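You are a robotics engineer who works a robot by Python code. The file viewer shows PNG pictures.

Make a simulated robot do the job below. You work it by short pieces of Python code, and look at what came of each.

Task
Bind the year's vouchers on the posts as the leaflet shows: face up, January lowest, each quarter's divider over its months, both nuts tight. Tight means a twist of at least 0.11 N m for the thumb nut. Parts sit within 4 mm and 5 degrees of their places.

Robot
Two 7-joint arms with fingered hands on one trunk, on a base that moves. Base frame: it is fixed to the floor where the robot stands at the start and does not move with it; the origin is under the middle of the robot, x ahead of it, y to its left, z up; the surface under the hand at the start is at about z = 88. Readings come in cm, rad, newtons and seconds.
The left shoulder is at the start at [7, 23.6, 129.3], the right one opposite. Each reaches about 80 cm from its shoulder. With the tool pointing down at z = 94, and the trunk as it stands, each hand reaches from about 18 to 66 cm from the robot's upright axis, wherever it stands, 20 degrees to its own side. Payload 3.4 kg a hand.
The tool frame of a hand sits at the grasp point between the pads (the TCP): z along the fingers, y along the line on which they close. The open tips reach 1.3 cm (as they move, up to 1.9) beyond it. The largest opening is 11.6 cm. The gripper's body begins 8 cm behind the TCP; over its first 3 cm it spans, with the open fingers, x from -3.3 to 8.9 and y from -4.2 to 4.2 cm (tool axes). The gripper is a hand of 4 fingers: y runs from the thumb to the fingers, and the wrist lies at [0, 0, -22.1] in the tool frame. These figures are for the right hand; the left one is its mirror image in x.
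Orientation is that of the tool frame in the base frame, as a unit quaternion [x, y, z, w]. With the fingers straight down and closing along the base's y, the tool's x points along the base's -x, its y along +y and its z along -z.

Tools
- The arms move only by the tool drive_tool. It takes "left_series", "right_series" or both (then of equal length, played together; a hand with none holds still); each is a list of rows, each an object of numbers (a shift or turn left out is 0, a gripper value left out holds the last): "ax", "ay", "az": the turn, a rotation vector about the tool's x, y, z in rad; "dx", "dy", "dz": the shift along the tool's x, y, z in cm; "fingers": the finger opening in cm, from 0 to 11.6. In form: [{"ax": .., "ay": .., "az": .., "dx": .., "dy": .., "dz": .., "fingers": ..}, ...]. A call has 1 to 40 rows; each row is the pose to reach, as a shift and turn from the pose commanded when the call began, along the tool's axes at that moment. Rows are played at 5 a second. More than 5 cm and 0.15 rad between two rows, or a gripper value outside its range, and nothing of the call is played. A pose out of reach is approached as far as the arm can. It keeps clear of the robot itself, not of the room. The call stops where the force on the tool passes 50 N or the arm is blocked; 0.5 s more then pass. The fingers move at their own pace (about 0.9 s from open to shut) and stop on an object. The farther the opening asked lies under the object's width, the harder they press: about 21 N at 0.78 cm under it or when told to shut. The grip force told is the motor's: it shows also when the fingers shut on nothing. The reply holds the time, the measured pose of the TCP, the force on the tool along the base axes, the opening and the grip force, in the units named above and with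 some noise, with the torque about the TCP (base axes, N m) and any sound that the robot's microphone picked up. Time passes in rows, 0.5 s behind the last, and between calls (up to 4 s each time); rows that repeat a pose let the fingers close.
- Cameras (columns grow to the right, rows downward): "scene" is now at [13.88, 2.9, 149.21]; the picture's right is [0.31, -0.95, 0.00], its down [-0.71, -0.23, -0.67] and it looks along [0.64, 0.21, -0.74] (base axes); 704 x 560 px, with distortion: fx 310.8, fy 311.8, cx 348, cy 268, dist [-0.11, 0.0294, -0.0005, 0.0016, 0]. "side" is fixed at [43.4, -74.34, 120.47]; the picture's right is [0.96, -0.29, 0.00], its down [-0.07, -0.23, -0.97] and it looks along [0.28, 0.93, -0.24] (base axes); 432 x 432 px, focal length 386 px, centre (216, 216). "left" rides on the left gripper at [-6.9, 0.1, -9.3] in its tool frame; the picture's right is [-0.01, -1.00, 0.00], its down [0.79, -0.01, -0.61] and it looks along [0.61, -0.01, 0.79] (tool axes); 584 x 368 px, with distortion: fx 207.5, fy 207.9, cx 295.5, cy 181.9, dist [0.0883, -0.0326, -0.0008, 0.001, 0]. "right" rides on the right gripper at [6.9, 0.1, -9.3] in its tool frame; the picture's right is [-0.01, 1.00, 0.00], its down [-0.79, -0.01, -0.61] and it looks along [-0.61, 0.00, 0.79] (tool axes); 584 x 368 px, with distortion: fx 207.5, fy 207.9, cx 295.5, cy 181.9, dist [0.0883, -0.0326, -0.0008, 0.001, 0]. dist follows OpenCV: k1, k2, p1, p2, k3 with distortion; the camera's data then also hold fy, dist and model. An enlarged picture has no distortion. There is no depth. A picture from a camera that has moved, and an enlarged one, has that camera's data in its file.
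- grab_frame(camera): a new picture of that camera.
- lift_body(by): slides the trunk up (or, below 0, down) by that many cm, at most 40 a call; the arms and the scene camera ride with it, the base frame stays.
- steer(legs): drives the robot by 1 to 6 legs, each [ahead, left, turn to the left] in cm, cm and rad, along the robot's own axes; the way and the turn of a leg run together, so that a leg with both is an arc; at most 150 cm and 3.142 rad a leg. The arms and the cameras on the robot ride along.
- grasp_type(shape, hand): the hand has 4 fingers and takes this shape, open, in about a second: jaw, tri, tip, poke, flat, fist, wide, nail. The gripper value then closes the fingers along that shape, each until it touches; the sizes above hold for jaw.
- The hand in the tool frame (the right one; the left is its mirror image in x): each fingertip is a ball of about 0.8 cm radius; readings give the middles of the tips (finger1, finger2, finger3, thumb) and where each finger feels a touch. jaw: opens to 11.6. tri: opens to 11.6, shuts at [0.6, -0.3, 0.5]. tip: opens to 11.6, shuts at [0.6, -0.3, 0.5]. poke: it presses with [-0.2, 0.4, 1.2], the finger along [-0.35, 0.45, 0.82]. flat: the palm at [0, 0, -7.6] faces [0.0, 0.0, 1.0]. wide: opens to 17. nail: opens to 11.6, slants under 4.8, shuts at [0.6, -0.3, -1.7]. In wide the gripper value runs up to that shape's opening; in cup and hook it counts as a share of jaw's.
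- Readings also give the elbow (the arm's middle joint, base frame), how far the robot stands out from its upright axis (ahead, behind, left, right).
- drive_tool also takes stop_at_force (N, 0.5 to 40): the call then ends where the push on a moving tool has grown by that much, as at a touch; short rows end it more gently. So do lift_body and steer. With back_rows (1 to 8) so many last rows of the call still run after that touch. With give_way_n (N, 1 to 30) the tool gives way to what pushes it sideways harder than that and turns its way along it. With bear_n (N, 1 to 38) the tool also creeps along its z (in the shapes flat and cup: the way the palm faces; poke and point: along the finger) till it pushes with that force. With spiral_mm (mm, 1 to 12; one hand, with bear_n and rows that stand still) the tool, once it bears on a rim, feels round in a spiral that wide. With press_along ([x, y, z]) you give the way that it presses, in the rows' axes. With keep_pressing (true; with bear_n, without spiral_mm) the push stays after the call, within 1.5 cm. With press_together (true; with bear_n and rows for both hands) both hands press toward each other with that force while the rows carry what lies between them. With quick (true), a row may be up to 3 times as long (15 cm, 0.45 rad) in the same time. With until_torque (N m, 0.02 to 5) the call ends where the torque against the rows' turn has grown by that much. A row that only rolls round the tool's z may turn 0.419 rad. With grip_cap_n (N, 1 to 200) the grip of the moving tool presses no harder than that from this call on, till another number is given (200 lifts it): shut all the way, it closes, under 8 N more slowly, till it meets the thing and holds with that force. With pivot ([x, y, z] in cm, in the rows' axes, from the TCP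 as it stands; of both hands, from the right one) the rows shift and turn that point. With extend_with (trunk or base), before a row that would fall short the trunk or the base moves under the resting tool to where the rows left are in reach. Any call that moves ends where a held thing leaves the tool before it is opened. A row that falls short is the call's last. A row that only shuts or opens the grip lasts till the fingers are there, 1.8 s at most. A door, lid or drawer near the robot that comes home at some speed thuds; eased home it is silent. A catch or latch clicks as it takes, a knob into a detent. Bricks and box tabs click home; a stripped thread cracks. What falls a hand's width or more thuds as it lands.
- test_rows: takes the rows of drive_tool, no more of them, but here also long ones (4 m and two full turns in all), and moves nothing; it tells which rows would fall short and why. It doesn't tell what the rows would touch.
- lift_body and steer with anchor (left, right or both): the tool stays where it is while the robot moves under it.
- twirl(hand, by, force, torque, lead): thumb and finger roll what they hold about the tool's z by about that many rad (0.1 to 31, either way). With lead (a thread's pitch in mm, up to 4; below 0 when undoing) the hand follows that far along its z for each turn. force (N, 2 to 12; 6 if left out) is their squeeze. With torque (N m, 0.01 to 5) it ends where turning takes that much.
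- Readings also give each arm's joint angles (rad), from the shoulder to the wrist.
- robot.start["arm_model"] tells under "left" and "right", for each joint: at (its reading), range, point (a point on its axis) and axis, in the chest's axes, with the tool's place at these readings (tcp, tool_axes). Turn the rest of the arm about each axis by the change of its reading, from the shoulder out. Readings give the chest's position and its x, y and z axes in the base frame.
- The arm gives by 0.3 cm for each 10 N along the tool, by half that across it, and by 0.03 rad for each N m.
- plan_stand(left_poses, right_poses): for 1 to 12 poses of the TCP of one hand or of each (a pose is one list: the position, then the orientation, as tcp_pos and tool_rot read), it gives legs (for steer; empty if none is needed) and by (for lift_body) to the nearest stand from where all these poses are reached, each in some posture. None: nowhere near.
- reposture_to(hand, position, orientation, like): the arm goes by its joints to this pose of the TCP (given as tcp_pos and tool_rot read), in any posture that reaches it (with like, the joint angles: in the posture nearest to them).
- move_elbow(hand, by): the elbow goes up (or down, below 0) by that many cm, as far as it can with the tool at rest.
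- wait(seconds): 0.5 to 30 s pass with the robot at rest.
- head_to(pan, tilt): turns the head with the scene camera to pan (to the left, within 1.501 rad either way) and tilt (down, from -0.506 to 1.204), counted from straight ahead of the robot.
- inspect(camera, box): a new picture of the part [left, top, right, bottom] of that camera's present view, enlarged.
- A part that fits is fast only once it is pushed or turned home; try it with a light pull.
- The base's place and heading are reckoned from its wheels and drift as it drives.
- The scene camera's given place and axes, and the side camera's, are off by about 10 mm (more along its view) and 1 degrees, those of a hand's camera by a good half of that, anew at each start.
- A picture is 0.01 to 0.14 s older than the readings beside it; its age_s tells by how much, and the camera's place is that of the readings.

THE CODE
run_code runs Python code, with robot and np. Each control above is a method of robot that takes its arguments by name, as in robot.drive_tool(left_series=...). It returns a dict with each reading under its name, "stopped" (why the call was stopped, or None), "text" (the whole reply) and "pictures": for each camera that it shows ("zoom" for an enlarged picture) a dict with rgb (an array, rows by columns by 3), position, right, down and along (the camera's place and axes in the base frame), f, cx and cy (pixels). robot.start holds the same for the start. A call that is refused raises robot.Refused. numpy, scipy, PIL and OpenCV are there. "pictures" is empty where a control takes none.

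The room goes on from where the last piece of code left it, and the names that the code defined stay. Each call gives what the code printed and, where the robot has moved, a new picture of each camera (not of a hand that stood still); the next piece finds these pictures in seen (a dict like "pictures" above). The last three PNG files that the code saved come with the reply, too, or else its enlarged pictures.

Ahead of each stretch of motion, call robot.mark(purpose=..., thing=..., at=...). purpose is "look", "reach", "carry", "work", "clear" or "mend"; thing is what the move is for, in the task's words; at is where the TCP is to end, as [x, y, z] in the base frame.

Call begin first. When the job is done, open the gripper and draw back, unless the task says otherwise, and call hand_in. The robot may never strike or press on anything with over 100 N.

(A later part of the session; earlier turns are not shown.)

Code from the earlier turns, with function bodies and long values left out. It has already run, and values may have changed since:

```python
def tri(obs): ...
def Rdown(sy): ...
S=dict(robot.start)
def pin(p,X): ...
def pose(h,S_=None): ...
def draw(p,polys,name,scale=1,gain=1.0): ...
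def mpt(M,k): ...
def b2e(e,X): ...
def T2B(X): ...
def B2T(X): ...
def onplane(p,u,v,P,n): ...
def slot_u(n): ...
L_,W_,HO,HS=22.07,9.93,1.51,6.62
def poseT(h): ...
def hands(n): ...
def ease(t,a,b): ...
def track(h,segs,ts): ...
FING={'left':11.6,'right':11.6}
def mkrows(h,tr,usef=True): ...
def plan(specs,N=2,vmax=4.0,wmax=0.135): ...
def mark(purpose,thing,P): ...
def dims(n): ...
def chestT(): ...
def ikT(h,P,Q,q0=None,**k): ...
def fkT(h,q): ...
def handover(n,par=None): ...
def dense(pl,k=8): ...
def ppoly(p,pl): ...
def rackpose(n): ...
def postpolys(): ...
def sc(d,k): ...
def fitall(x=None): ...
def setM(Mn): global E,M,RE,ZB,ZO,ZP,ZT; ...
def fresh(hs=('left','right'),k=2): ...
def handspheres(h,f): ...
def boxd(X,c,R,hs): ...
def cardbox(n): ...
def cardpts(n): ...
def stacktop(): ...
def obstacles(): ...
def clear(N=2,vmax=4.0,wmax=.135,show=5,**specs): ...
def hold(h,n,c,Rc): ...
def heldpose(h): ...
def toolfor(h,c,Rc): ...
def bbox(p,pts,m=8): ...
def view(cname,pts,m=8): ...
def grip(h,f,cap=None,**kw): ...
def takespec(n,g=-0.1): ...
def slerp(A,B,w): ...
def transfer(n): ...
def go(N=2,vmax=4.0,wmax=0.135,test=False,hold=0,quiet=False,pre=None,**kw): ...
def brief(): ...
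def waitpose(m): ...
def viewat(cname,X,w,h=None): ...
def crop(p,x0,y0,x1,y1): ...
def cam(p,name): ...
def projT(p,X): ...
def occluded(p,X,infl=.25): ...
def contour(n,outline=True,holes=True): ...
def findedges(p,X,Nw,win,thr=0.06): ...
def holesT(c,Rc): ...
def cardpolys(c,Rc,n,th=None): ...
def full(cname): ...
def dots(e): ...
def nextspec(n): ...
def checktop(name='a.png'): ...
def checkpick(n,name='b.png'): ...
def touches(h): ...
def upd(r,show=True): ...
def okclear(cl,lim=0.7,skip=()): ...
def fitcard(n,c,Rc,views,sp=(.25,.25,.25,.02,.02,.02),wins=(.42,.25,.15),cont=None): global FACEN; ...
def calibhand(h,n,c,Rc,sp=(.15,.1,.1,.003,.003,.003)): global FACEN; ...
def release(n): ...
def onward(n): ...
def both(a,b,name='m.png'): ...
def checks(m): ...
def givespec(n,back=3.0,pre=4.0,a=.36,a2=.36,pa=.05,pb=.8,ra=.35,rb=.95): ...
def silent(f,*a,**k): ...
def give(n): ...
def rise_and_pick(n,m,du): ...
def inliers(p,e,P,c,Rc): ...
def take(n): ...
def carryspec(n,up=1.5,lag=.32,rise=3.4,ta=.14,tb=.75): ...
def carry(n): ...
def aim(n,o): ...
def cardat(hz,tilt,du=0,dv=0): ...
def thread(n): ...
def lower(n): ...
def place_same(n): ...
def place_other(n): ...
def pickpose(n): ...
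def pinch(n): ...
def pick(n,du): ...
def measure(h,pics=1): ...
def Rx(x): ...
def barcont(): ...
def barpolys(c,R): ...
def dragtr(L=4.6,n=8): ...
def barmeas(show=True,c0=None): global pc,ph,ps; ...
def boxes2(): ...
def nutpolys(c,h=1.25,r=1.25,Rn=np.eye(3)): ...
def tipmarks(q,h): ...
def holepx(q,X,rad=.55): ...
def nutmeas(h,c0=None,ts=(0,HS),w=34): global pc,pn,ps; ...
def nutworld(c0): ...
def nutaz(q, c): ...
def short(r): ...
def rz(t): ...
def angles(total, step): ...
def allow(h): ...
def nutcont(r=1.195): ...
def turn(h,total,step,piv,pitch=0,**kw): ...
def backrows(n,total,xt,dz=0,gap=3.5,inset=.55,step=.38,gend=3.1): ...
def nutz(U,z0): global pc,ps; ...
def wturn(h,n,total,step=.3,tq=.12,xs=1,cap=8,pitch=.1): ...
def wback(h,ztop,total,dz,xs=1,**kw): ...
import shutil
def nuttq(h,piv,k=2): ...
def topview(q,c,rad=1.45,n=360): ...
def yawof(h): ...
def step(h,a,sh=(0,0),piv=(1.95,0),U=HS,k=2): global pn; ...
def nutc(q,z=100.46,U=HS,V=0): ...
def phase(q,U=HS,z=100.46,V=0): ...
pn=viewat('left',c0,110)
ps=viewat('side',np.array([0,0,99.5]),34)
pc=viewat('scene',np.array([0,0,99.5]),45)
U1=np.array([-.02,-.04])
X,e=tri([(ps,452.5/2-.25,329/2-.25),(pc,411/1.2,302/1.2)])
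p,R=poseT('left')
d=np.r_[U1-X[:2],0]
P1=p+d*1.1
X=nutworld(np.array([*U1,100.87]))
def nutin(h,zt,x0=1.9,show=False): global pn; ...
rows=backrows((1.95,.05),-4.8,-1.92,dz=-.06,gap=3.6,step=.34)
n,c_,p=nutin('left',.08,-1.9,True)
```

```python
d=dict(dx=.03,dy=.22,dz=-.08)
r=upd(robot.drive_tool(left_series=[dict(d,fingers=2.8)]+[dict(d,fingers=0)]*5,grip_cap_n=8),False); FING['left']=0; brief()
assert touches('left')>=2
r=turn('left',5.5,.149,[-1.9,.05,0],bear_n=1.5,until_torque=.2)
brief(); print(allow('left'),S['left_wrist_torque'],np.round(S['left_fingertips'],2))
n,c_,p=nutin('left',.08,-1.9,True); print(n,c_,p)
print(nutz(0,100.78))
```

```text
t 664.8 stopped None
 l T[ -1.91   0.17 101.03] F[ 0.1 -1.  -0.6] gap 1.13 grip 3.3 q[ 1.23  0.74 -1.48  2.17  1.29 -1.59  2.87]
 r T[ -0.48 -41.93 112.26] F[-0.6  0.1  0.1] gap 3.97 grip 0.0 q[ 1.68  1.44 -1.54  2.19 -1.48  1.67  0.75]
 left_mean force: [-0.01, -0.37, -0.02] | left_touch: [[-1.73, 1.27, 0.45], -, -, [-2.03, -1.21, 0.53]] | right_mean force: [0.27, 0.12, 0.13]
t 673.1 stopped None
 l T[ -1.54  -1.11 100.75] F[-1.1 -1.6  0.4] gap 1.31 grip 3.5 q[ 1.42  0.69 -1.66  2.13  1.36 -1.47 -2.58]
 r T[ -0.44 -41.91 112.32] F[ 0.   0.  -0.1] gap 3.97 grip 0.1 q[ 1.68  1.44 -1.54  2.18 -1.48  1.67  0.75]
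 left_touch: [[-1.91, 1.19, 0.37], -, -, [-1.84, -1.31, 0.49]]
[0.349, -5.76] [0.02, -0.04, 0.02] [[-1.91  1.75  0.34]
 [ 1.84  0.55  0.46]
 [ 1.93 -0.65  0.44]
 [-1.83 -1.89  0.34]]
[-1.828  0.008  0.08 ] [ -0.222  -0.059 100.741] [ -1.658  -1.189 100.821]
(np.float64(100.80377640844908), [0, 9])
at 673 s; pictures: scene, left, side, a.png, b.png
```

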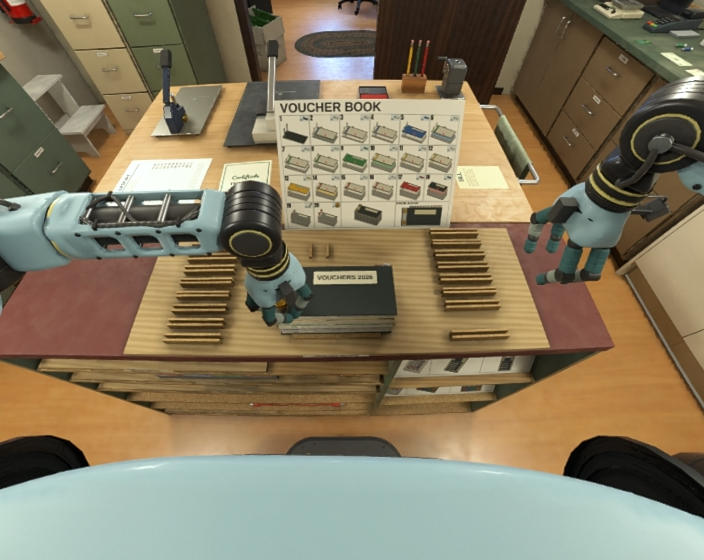

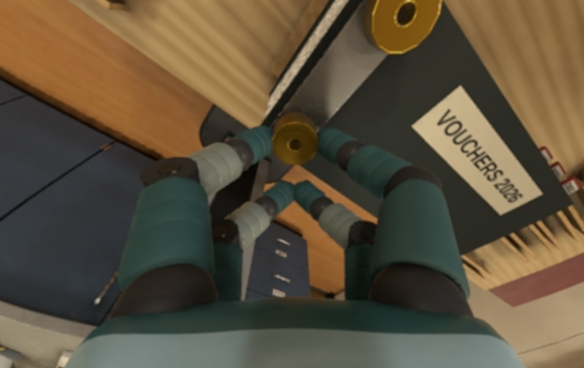

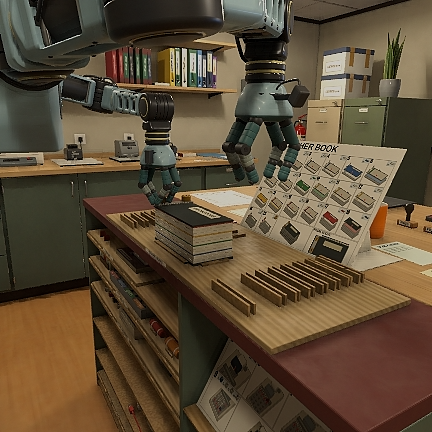

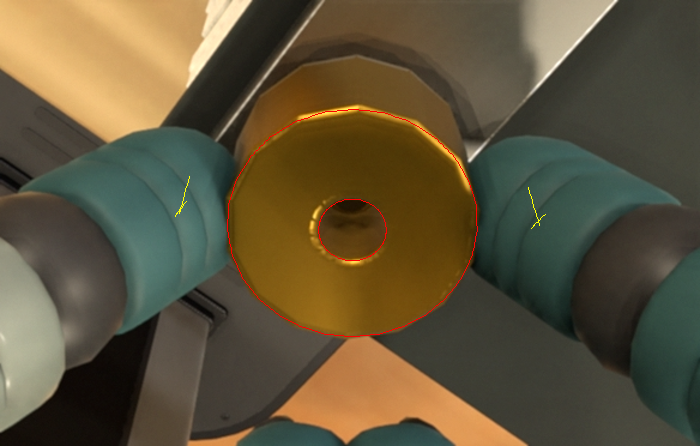

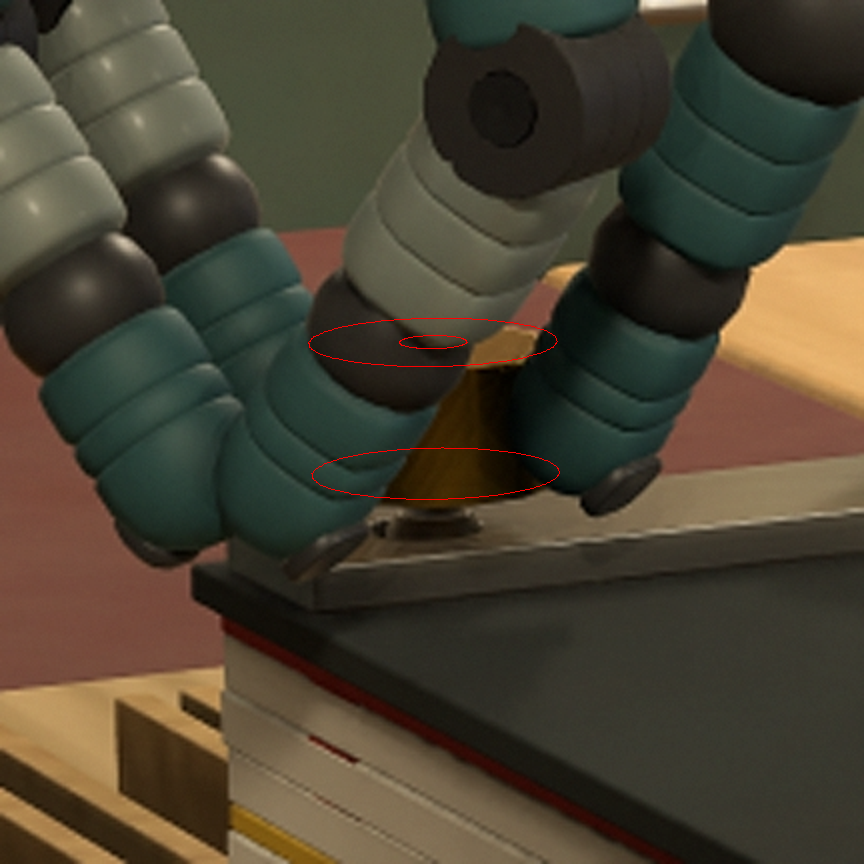

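```python
def wback(h,total,dz,xs=1,zt=.08,**kw):
    n,_,p=nutin(h,zt,1.9*xs); print(' held at',np.round(n,2),'tcp z',round(p[2],2))
    n=n.copy(); n[1]-=.03
    r=upd(robot.drive_tool(**{h+'_series':backrows(n,-total,1.88*xs,dz=dz,**kw)},quick=True),False); FING[h]=3.1
    n,_,p=nutin(h,zt,1.9*xs); print(' back: t %.1f stopped %s nut'%(S['t'],S['stopped']),np.round(n,2),'tcp z',round(p[2],2),'F',np.round(S[h+'_ft_force'],1),'allow',allow(h),'touch',touches(h)); return n
def wturn(h,n,total,step=.3,tq=.12,xs=1,cap=8,pitch=.09):
    sh=np.array([n[0]-1.88*xs,n[1]-.03]); rows=[]
    if np.abs(sh).max()>.15: rows=[dict(dx=sh[0],dy=sh[1],fingers=2.9)]+[dict(dx=sh[0],dy=sh[1],fingers=0)]*4; piv=[1.88*xs,.03,0]
    else: rows=[dict(fingers=0)]; sh=np.zeros(2); piv=[n[0],n[1],0]
    rows+=[dict(dx=sh[0],dy=sh[1],az=t,dz=pitch*t/2/np.pi,fingers=0) for t in angles(total,step)]
    rows=[{k:round(float(v),4) for k,v in r.items()} for r in rows]
    kw=dict(quick=True) if step>.15 else {}
    r=upd(robot.drive_tool(**{h+'_series':rows},pivot=[round(float(x),3) for x in piv],until_torque=tq,grip_cap_n=cap,**kw),False); FING[h]=0
    p,R=pose(h); t0=(np.array(S[h+'_wrist_torque'])-np.cross(R@np.array([piv[0],piv[1],.4])/100,np.array(S[h+'_ft_force'])))[2]
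    print(' turn: t %.1f stopped %s'%(S['t'],S['stopped']),'F',np.round(S[h+'_ft_force'],1),'tq post',round(t0,3),'grip',S[h+'_finger_force'],'j7',S[h+'_joint angles'][6],'touch',S.get(h+'_touch'),[l for l in S['text'].split('\n') if 'sound' in l or 'heard' in l]); return r
TOT=5.5; ZN=100.78
mark('work','thumb nut',poseT('left')[0])
for k,(bk,dz) in enumerate(((5.5,-.14),(5.7,0))):
    n=wback('left',min(bk,-allow('left')[1]-.12),dz,-1)
    if not(abs(n[0]+1.9)<.45 and abs(n[1])<.4 and not S['stopped']): break
    nutz(0,ZN); shutil.copy('b.png','a.png')
    tot=min(5.75,allow('left')[0]-.12); r=wturn('left',n,tot,xs=-1)
    if S['stopped']: break
    TOT+=tot; ZN-=.088*tot/2/np.pi; print(round(TOT,1),round(ZN,2))
nutz(0,ZN)
```

```text
held at [-1.83  0.01  0.08] tcp z 100.82
 back: t 677.8 stopped None nut [-1.87  0.1   0.08] tcp z 100.77 F [-1.   0.1 -0.5] allow [5.934, -0.349] touch 0
 turn: t 683.3 stopped None F [ 0.6 -0.2  0.8] tq post 0.02 grip 7.9 j7 -2.827 touch [[-1.95, 1.37, 0.57], None, None, [-1.82, -1.02, 0.4]] []
11.2 100.7
 held at [-1.87  0.12  0.08] tcp z 100.66
 back: t 688.1 stopped None nut [-1.85 -0.01  0.08] tcp z 100.73 F [ 0.4  0.7 -0.7] allow [5.76, -0.349] touch 0
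 turn: t 693.5 stopped None F [ 0.1 -0.9  0.2] tq post 0.044 grip 7.7 j7 -2.768 touch [[-1.87, 1.14, 0.48], None, None, [-1.77, -1.32, 0.46]] []
16.9 100.62
at 693 s; pictures: scene, left, side, a.png, b.png
```

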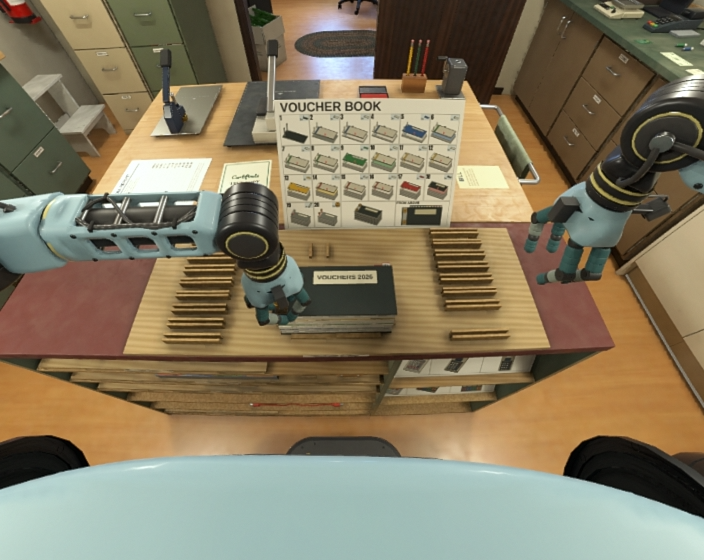

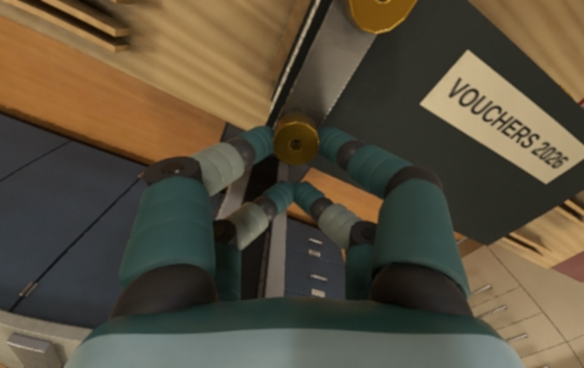

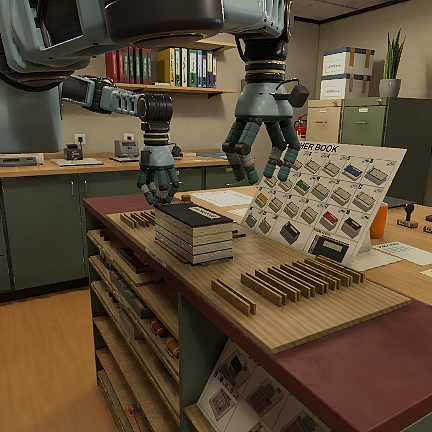

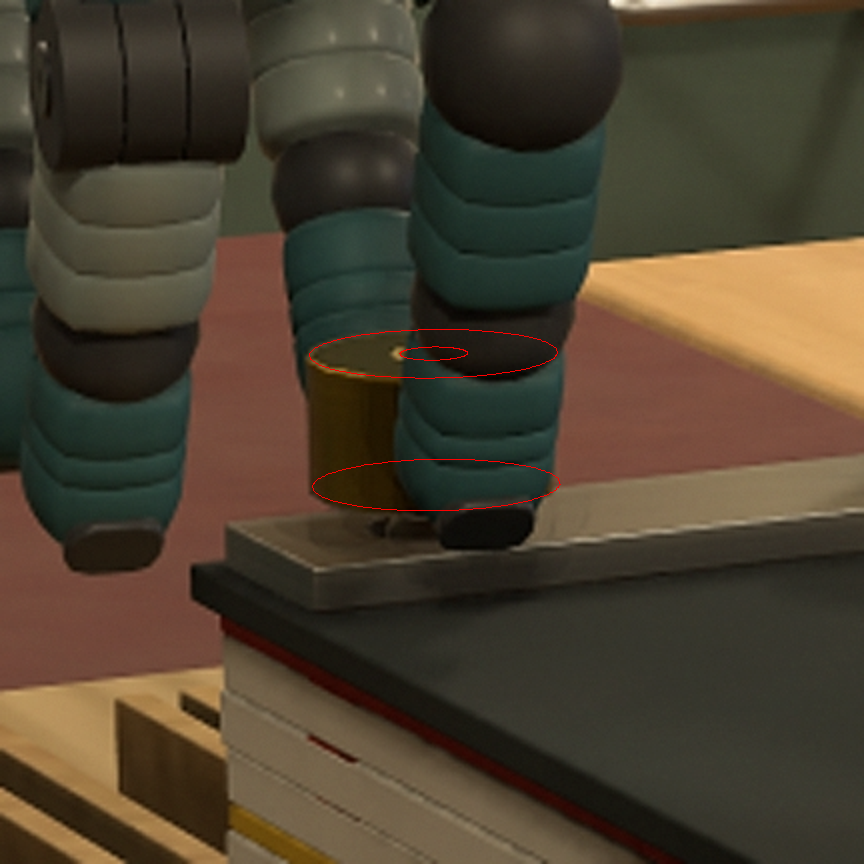

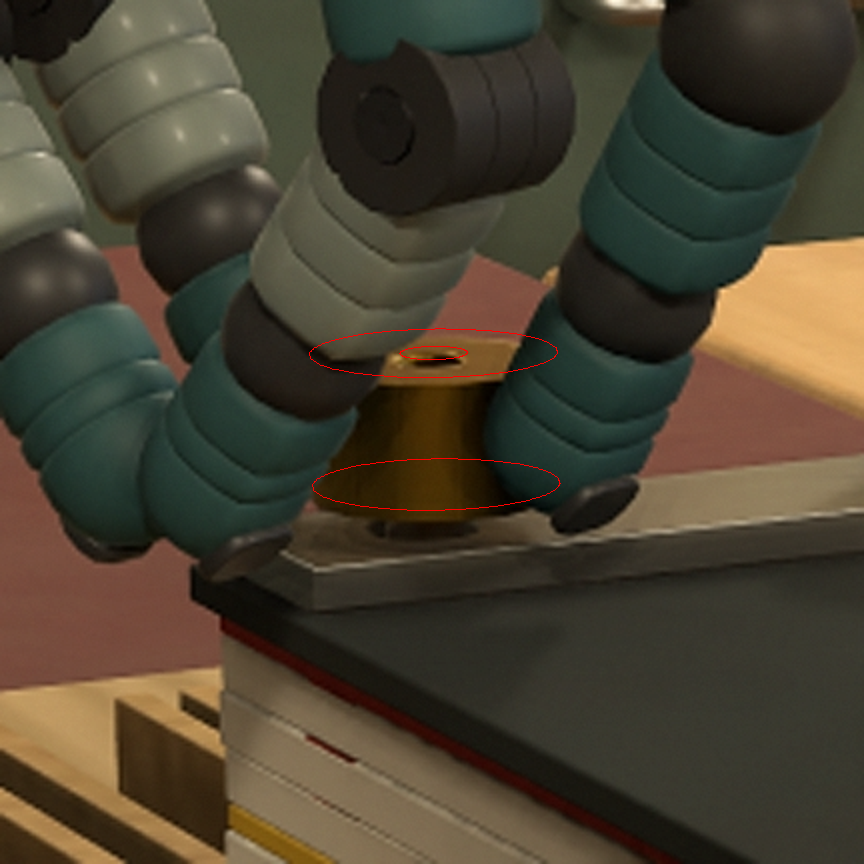

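```python
for k,(dz,tq) in enumerate(((-.13,.12),(0,.085))):
    n=wback('left',min(5.7,-allow('left')[1]-.12),dz,-1)
    if not(abs(n[0]+1.9)<.45 and abs(n[1])<.4 and not S['stopped']): break
    print(nutz(0,ZN)); shutil.copy('b.png','a.png')
    tot=min(5.75,allow('left')[0]-.12); j0=S['left_joint angles'][6]; r=wturn('left',n,tot,xs=-1,tq=tq)
    tot=j0-S['left_joint angles'][6]; TOT+=tot; ZN-=.088*tot/2/np.pi; print(round(TOT,1),round(ZN,2))
    if S['stopped']: break
nutz(0,ZN)
```

```text
held at [-1.81 -0.03  0.08] tcp z 100.61
 back: t 698.4 stopped None nut [-1.95 -0.05  0.08] tcp z 100.85 F [ 0.5  0.4 -0.2] allow [5.934, -0.349] touch 0
(np.float64(100.61400628821454), [10, 0])
 turn: t 704.0 stopped None F [-0.3  1.8  0.7] tq post 0.008 grip 8.0 j7 -2.817 touch [[-1.86, 1.24, 0.37], None, None, [-1.75, -1.3, 0.41]] []
22.5 100.54
 held at [-1.95  0.02  0.08] tcp z 100.6
 back: t 708.8 stopped None nut [-1.86  0.08  0.08] tcp z 100.73 F [ 0.5 -0.1 -0.1] allow [5.76, -0.349] touch 0
(np.float64(100.54158989769968), [13, 0])
 turn: t 713.9 stopped None F [ 0.3 -2.3  0.9] tq post 0.045 grip 7.9 j7 -2.768 touch [[-1.83, 1.31, 0.41], None, None, [-1.82, -1.2, 0.39]] []
28.1 100.46
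at 714 s; pictures: scene, side, a.png, b.png
```

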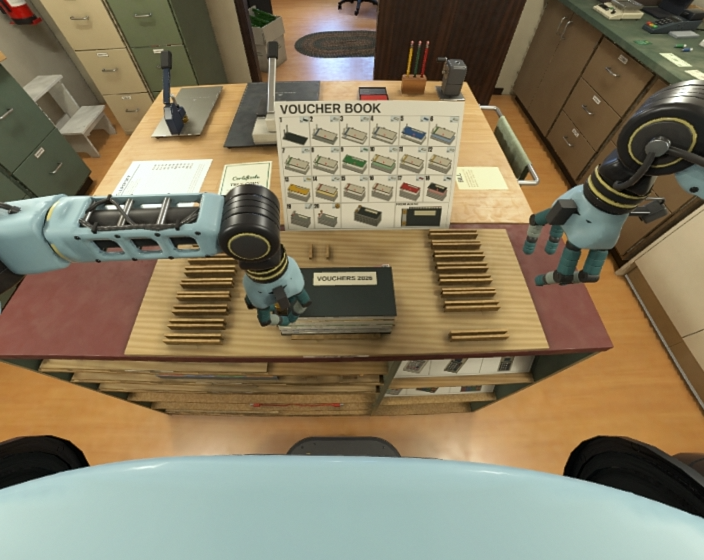

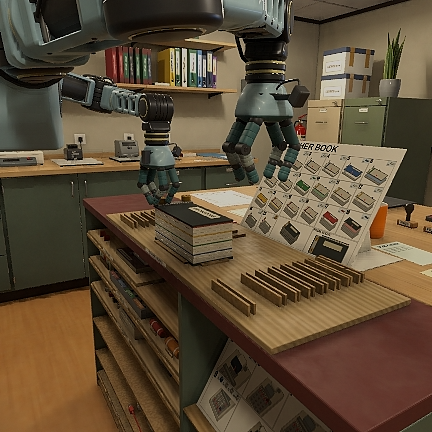

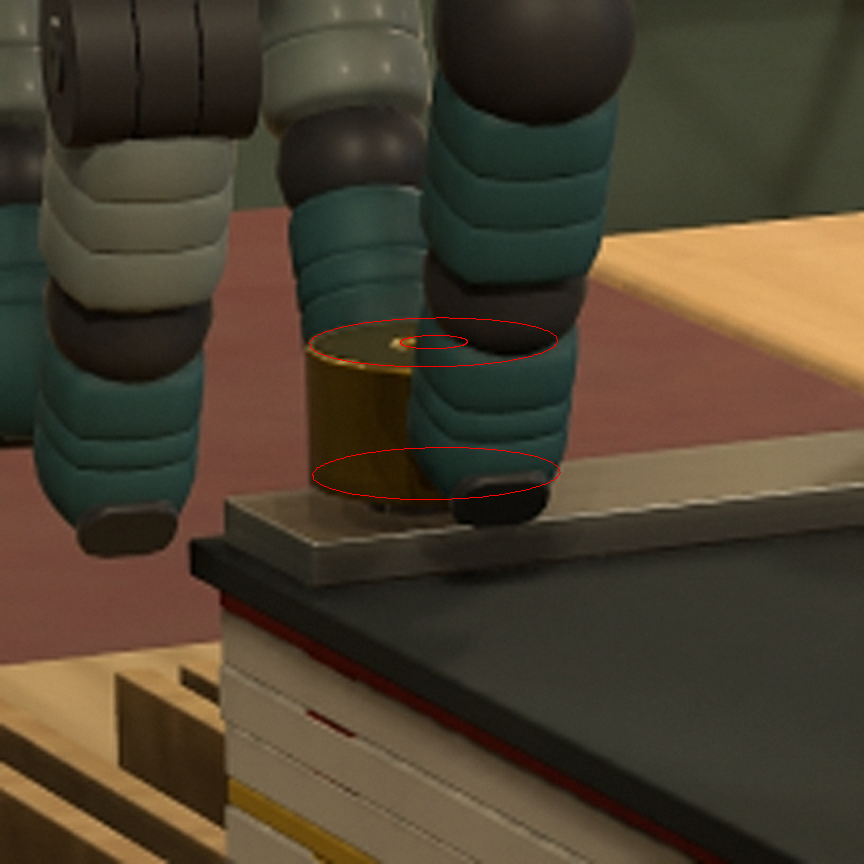

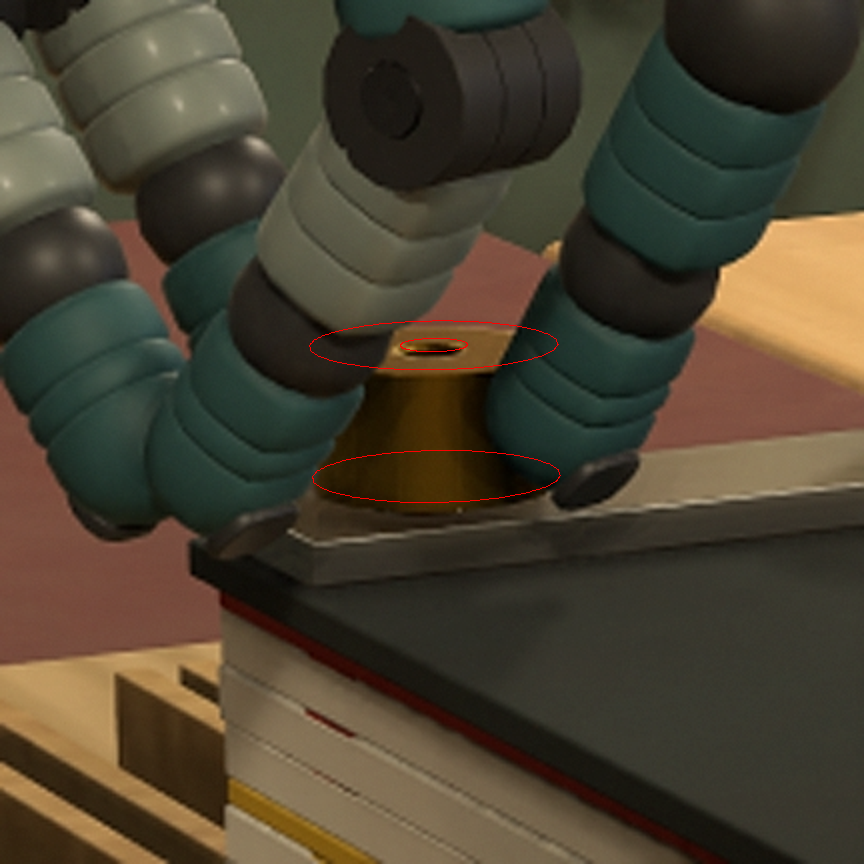

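```python
n=wback('left',min(5.6,-allow('left')[1]-.12),0,-1,inset=.55)
assert abs(n[0]+1.9)<.45 and abs(n[1])<.4 and not S['stopped']
n,c_,p=nutin('left',.12,-1.9,True); print(n, np.round(S['left_fingertips'],2), phase(pn,-.02,100.55)[:2], yawof('left')); print(nutz(0,ZN))
```

```text
held at [-1.91  0.11  0.08] tcp z 100.68
 back: t 718.7 stopped None nut [-1.97 -0.06  0.08] tcp z 100.66 F [ 0.4  0.4 -0.1] allow [5.76, -0.349] touch 0
[-1.947 -0.068  0.12 ] [[-1.87  2.26  0.53]
 [ 1.86  2.31  0.59]
 [ 1.89 -2.35  0.42]
 [-1.91 -2.3   0.48]] (-11.0, 0.64) 168.8
(np.float64(100.45503417185616), [10, 0])
at 719 s; pictures: scene, left, side, a.png, b.png
```

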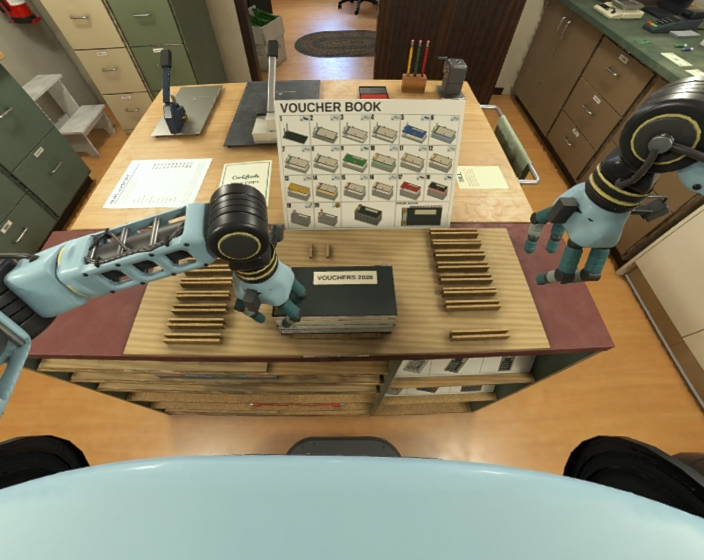

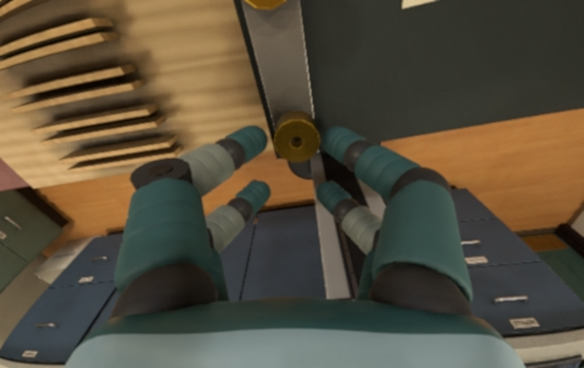

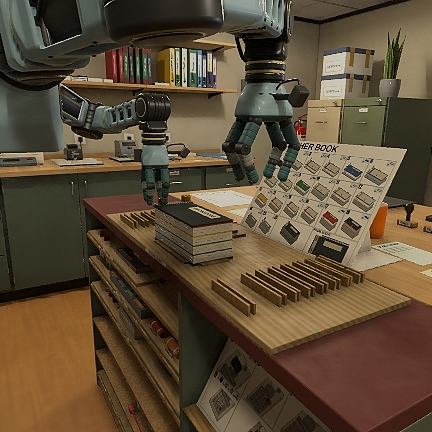

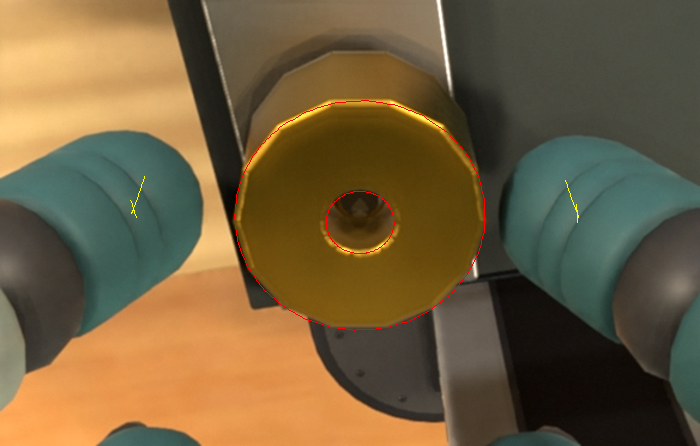

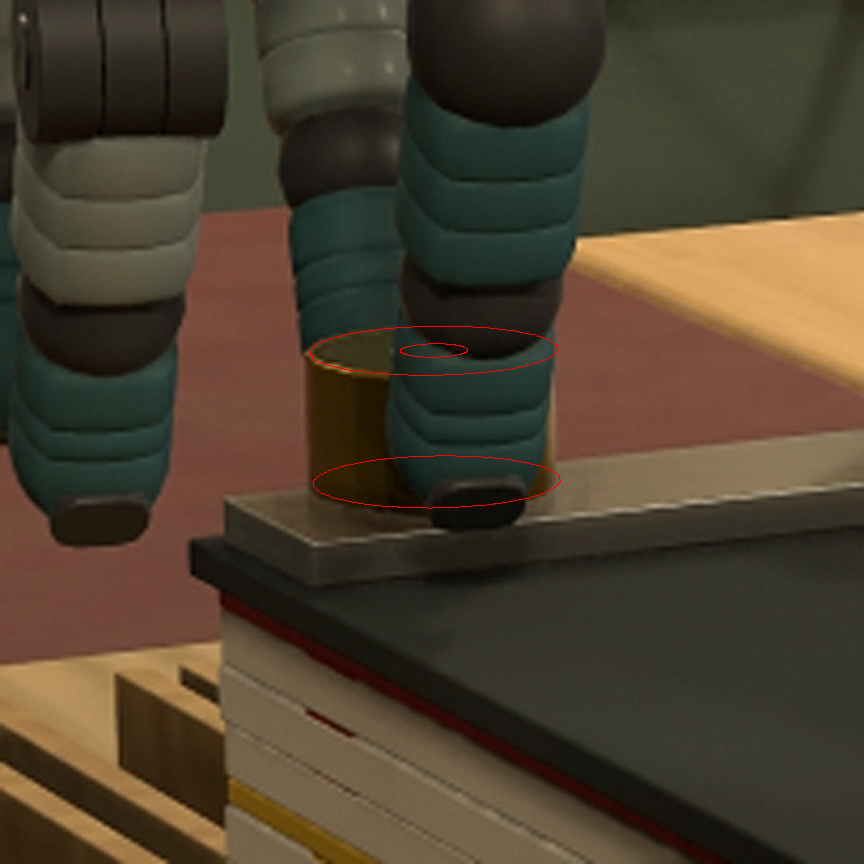

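```python
print(S['left_elbow'],S['left_joint angles'])
d=dict(dx=-.06,dy=-.08)
mark('work','thumb nut',poseT('left')[0])
r=upd(robot.drive_tool(left_series=[dict(d,fingers=2.8)]+[dict(d,fingers=0)]*6,grip_cap_n=18),False); FING['left']=0; brief(); print(np.round(S['left_fingertips'],2),S['left_wrist_torque'])
y0=yawof('left'); ph0=phase(viewat('left',np.array([0,0,100.0]),130),-.02,100.55)[:2]
r=turn('left',2.6,.12,[-1.88,.02,0],pitch=.09,until_torque=.12); brief(); print(np.round(S['left_fingertips'],2),S['left_wrist_torque'])
nuttq('left',(-1.88,0),2)
pn=viewat('left',np.array([0,0,100.0]),130); ph_=phase(pn,-.02,100.55); p,R=poseT('left'); print(y0,'->',yawof('left'),'phase',ph0,ph_[:2],'nut in hand',np.round((ph_[2]-p)@R,2),'F tool',np.round(np.array(S['left_mean force'])@pose('left')[1],1))
draw(pn,[],'a.png',1.2,1.6); print(nutz(0,100.45))
```

```text
[40.74, 49.28, 119.11] [1.028, 0.723, -1.281, 2.171, 1.189, -1.719, 2.749]
t 720.8 stopped None
 l T[ -1.88   0.3  100.7 ] F[ 0.4 -0.2 -0.2] gap 1.41 grip 17.9 q[ 1.03  0.72 -1.28  2.17  1.19 -1.72  2.74]
 r T[ -0.5  -41.95 112.24] F[-0.4  0.1  0.5] gap 3.97 grip 0.1 q[ 1.68  1.44 -1.54  2.19 -1.48  1.67  0.75]
 left_mean force: [0.11, -0.05, 0.06] | left_touch: [[-1.81, 1.09, 0.35], -, -, [-1.79, -1.32, 0.47]] | right_mean force: [-0.07, -0.08, -0.01]
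[[-1.88  1.84  0.37]
 [ 1.94  0.56  0.49]
 [ 1.93 -0.61  0.35]
 [-1.91 -1.87  0.43]] [0.03, -0.01, 0.0]
t 722.9 stopped stopped in row 7 (left hand): the torque grew by the amount asked; the commanded pose is now the measured one
 l T[ -1.37   1.37 100.49] F[-1.1 -1.2  1.1] gap 1.43 grip 17.1 q[ 1.09  0.76 -1.34  2.16  1.23 -1.67  2.12]
 r T[ -0.53 -41.98 112.24] F[ 0.4 -0.7 -1.3] gap 3.97 grip 0.1 q[ 1.68  1.44 -1.54  2.19 -1.48  1.67  0.75]
 left_touch: [[-1.89, 1.22, 0.37], -, -, [-1.93, -1.27, 0.36]] | stopped in row 7 (left hand): the torque grew by the amount asked; the commanded pose is now the measured one
[[-1.98  1.59  0.38]
 [ 1.94  0.37  0.47]
 [ 1.93 -0.61  0.35]
 [-1.91 -1.87  0.43]] [0.04, 0.0, 0.12]
  torque about post [0.1   0.148] F [-0.8 -1.   0.9]
168.6 -> 134.2 phase (-10.8, 0.68) (0.4, 0.74) nut in hand [-1.88 -0.04 -0.09] F tool [-0.1 -1.5 -0.9]
(np.float64(100.49559130613271), [12, 7])
at 724 s; pictures: scene, left, side, a.png, b.png
```

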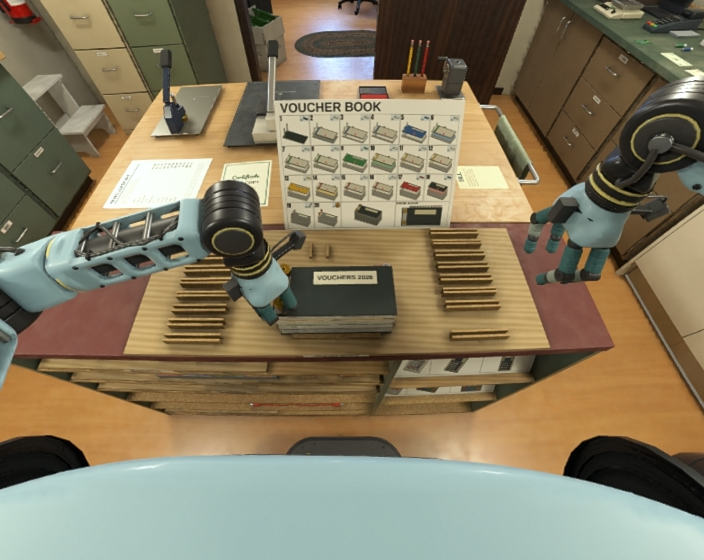

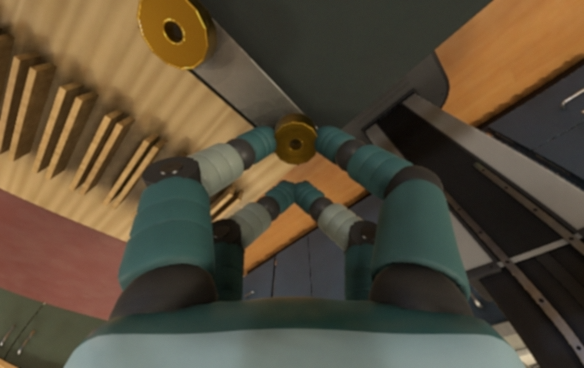

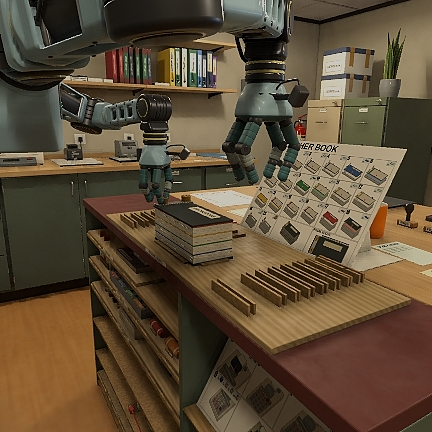

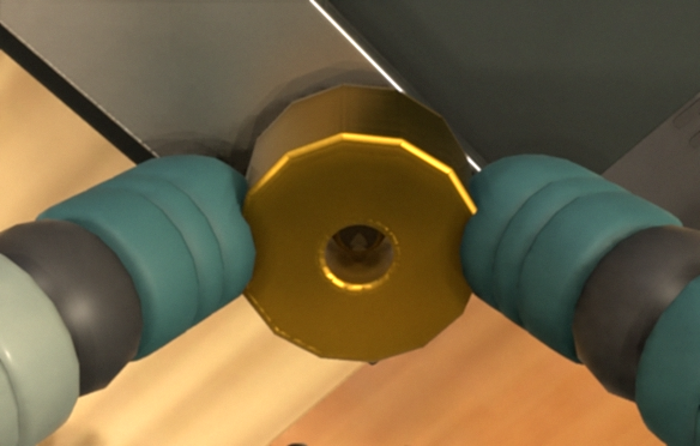

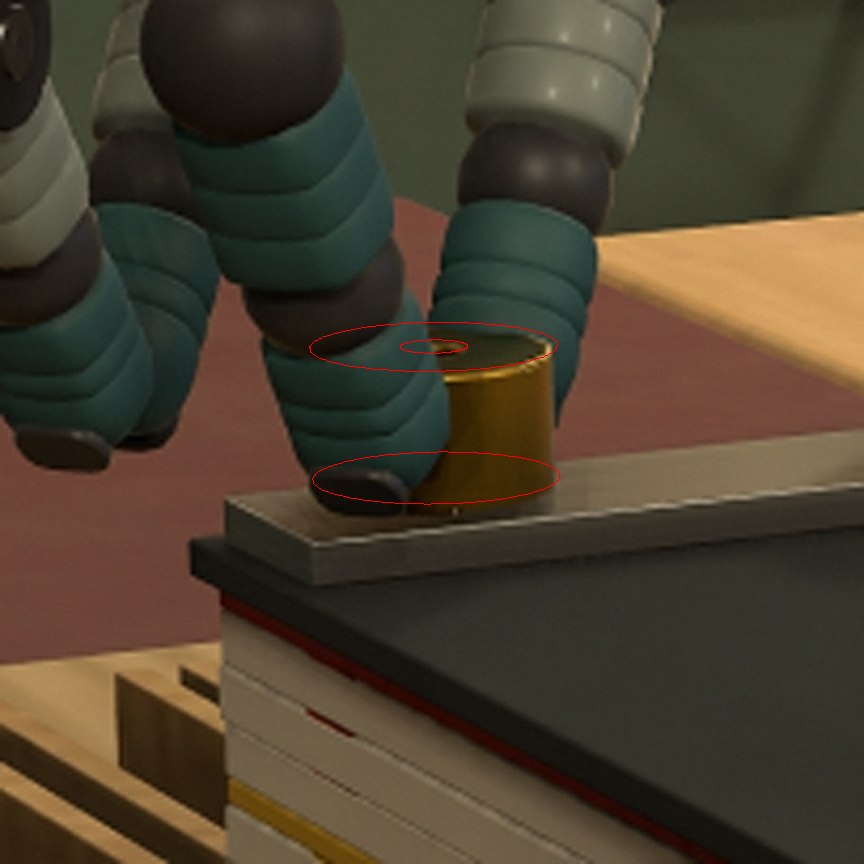

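```python
def step(h,a,sh=(0,0),piv=(1.95,0),U=HS,k=2,z=100.46):
    global pn
    rows=[dict(az=a*s,dx=sh[0]*s,dy=sh[1]*s) for s in (.3,.7,1,1)]
    r=upd(robot.drive_tool(**{h+'_series':rows},pivot=[piv[0],piv[1],0]),False); p,R=pose(h); F=np.array(S[h+'_ft_force']); t0=(np.array(S[h+'_wrist_torque'])-np.cross(R@np.array([piv[0],piv[1],.4])/100,F))[2]
    print('yaw',yawof(h),'first torque',round(t0,3),'grip',S[h+'_finger_force'],[l for l in S['text'].split('\n') if 'sound' in l or 'heard' in l or 'stopped' in l]); tq=nuttq(h,piv,k)
    pn=viewat(h,np.array([U,0,100.0]),130); ph_=phase(pn,U,z); p,R=poseT(h); print('  phase',ph_[:2],'nut in hand',np.round((ph_[2]-p)@R,2),'F tool',np.round(np.array(S[h+'_mean force'])@pose(h)[1],1))
step('left',.28,(0,0),(-1.88,0),U=-.02,z=100.5)
```

```text
yaw 117.8 first torque 0.019 grip 17.7 []
  torque about post [0.067 0.035] F [ 2.1 -3.4 -0.2]
  phase (-7.6, 0.71) nut in hand [-1.55 -0.14  0.08] F tool [-4.   0.3  0.4]
at 726 s; pictures: scene, left, side, 1880_zoom.png
```

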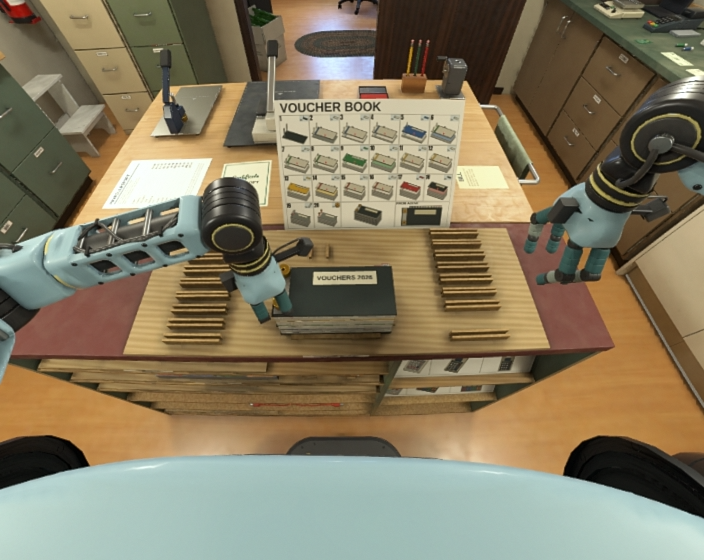

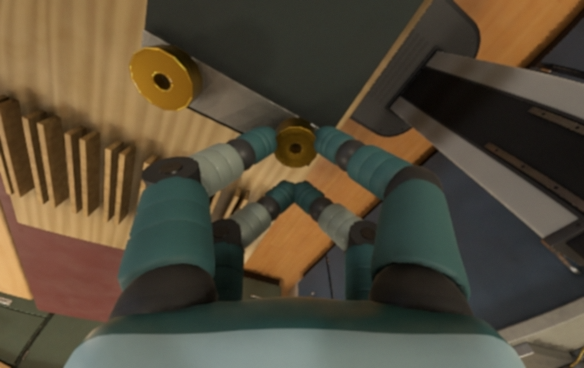

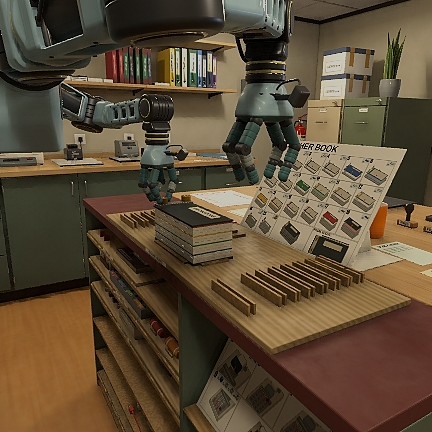

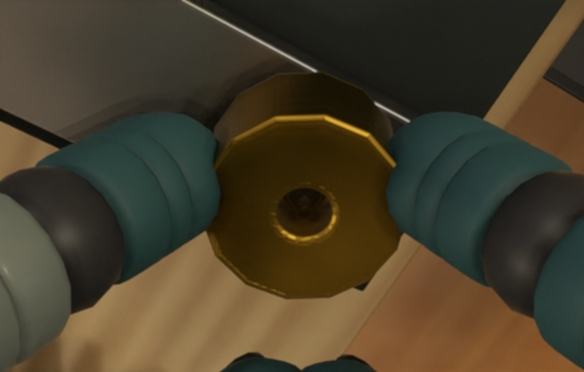

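```python
p,R=poseT('left'); mark('clear','thumb nut',np.array([0,24,112.]))
grip('left',3.5); fresh(('left',),k=1); p,R=poseT('left')
pn=viewat('left',np.array([0,0,100.0]),130); print('phase after release',phase(pn,-.02,100.5)[:2])
spec=dict(left=[(p+[0,0,6],None,None,0,.45),(np.array([0,24,112.]),Rdown(1),5.0,.2,1)])
assert go(N=12,test=True,**spec); clear(N=12,**spec)
go(N=12,**spec)
qs=viewat('side',np.array([3.3,-9.5,95]),100); qc=viewat('scene',np.array([3.3,-9.5,96]),160); qn=viewat('side',np.array([3.3,0,99]),50)
draw(qs,[],'a.png',2,1.3); draw(qc,[],'b.png',1.3,1.2); draw(qn,[],'c.png',2,1.4)
```

```text
phase after release (-7.6, 0.68)
12 rows; clearances [('l-post0', (1.2, 1)), ('l-stack', (1.3, 1)), ('l-post6', (3.0, 1)), ('l-board', (10.5, 1)), ('l-leaflet', (25.2, 1))]
t 731.3 stopped None
 l T[ -0.3   24.24 111.98] F[-0.3  0.2 -0.4] gap 4.87 grip 0.1 q[ 1.16  1.52 -1.02  2.18  1.64 -1.69  0.67]
 r T[ -0.53 -41.76 112.31] F[-0.4  0.2  0.3] gap 3.97 grip 0.0 q[ 1.68  1.43 -1.54  2.18 -1.48  1.67  0.75]
 rows 12 err {'left': (array([-0.3 ,  0.24, -0.02]), 0.009)}
at 731 s; pictures: scene, left, side, a.png, b.png, c.png
```

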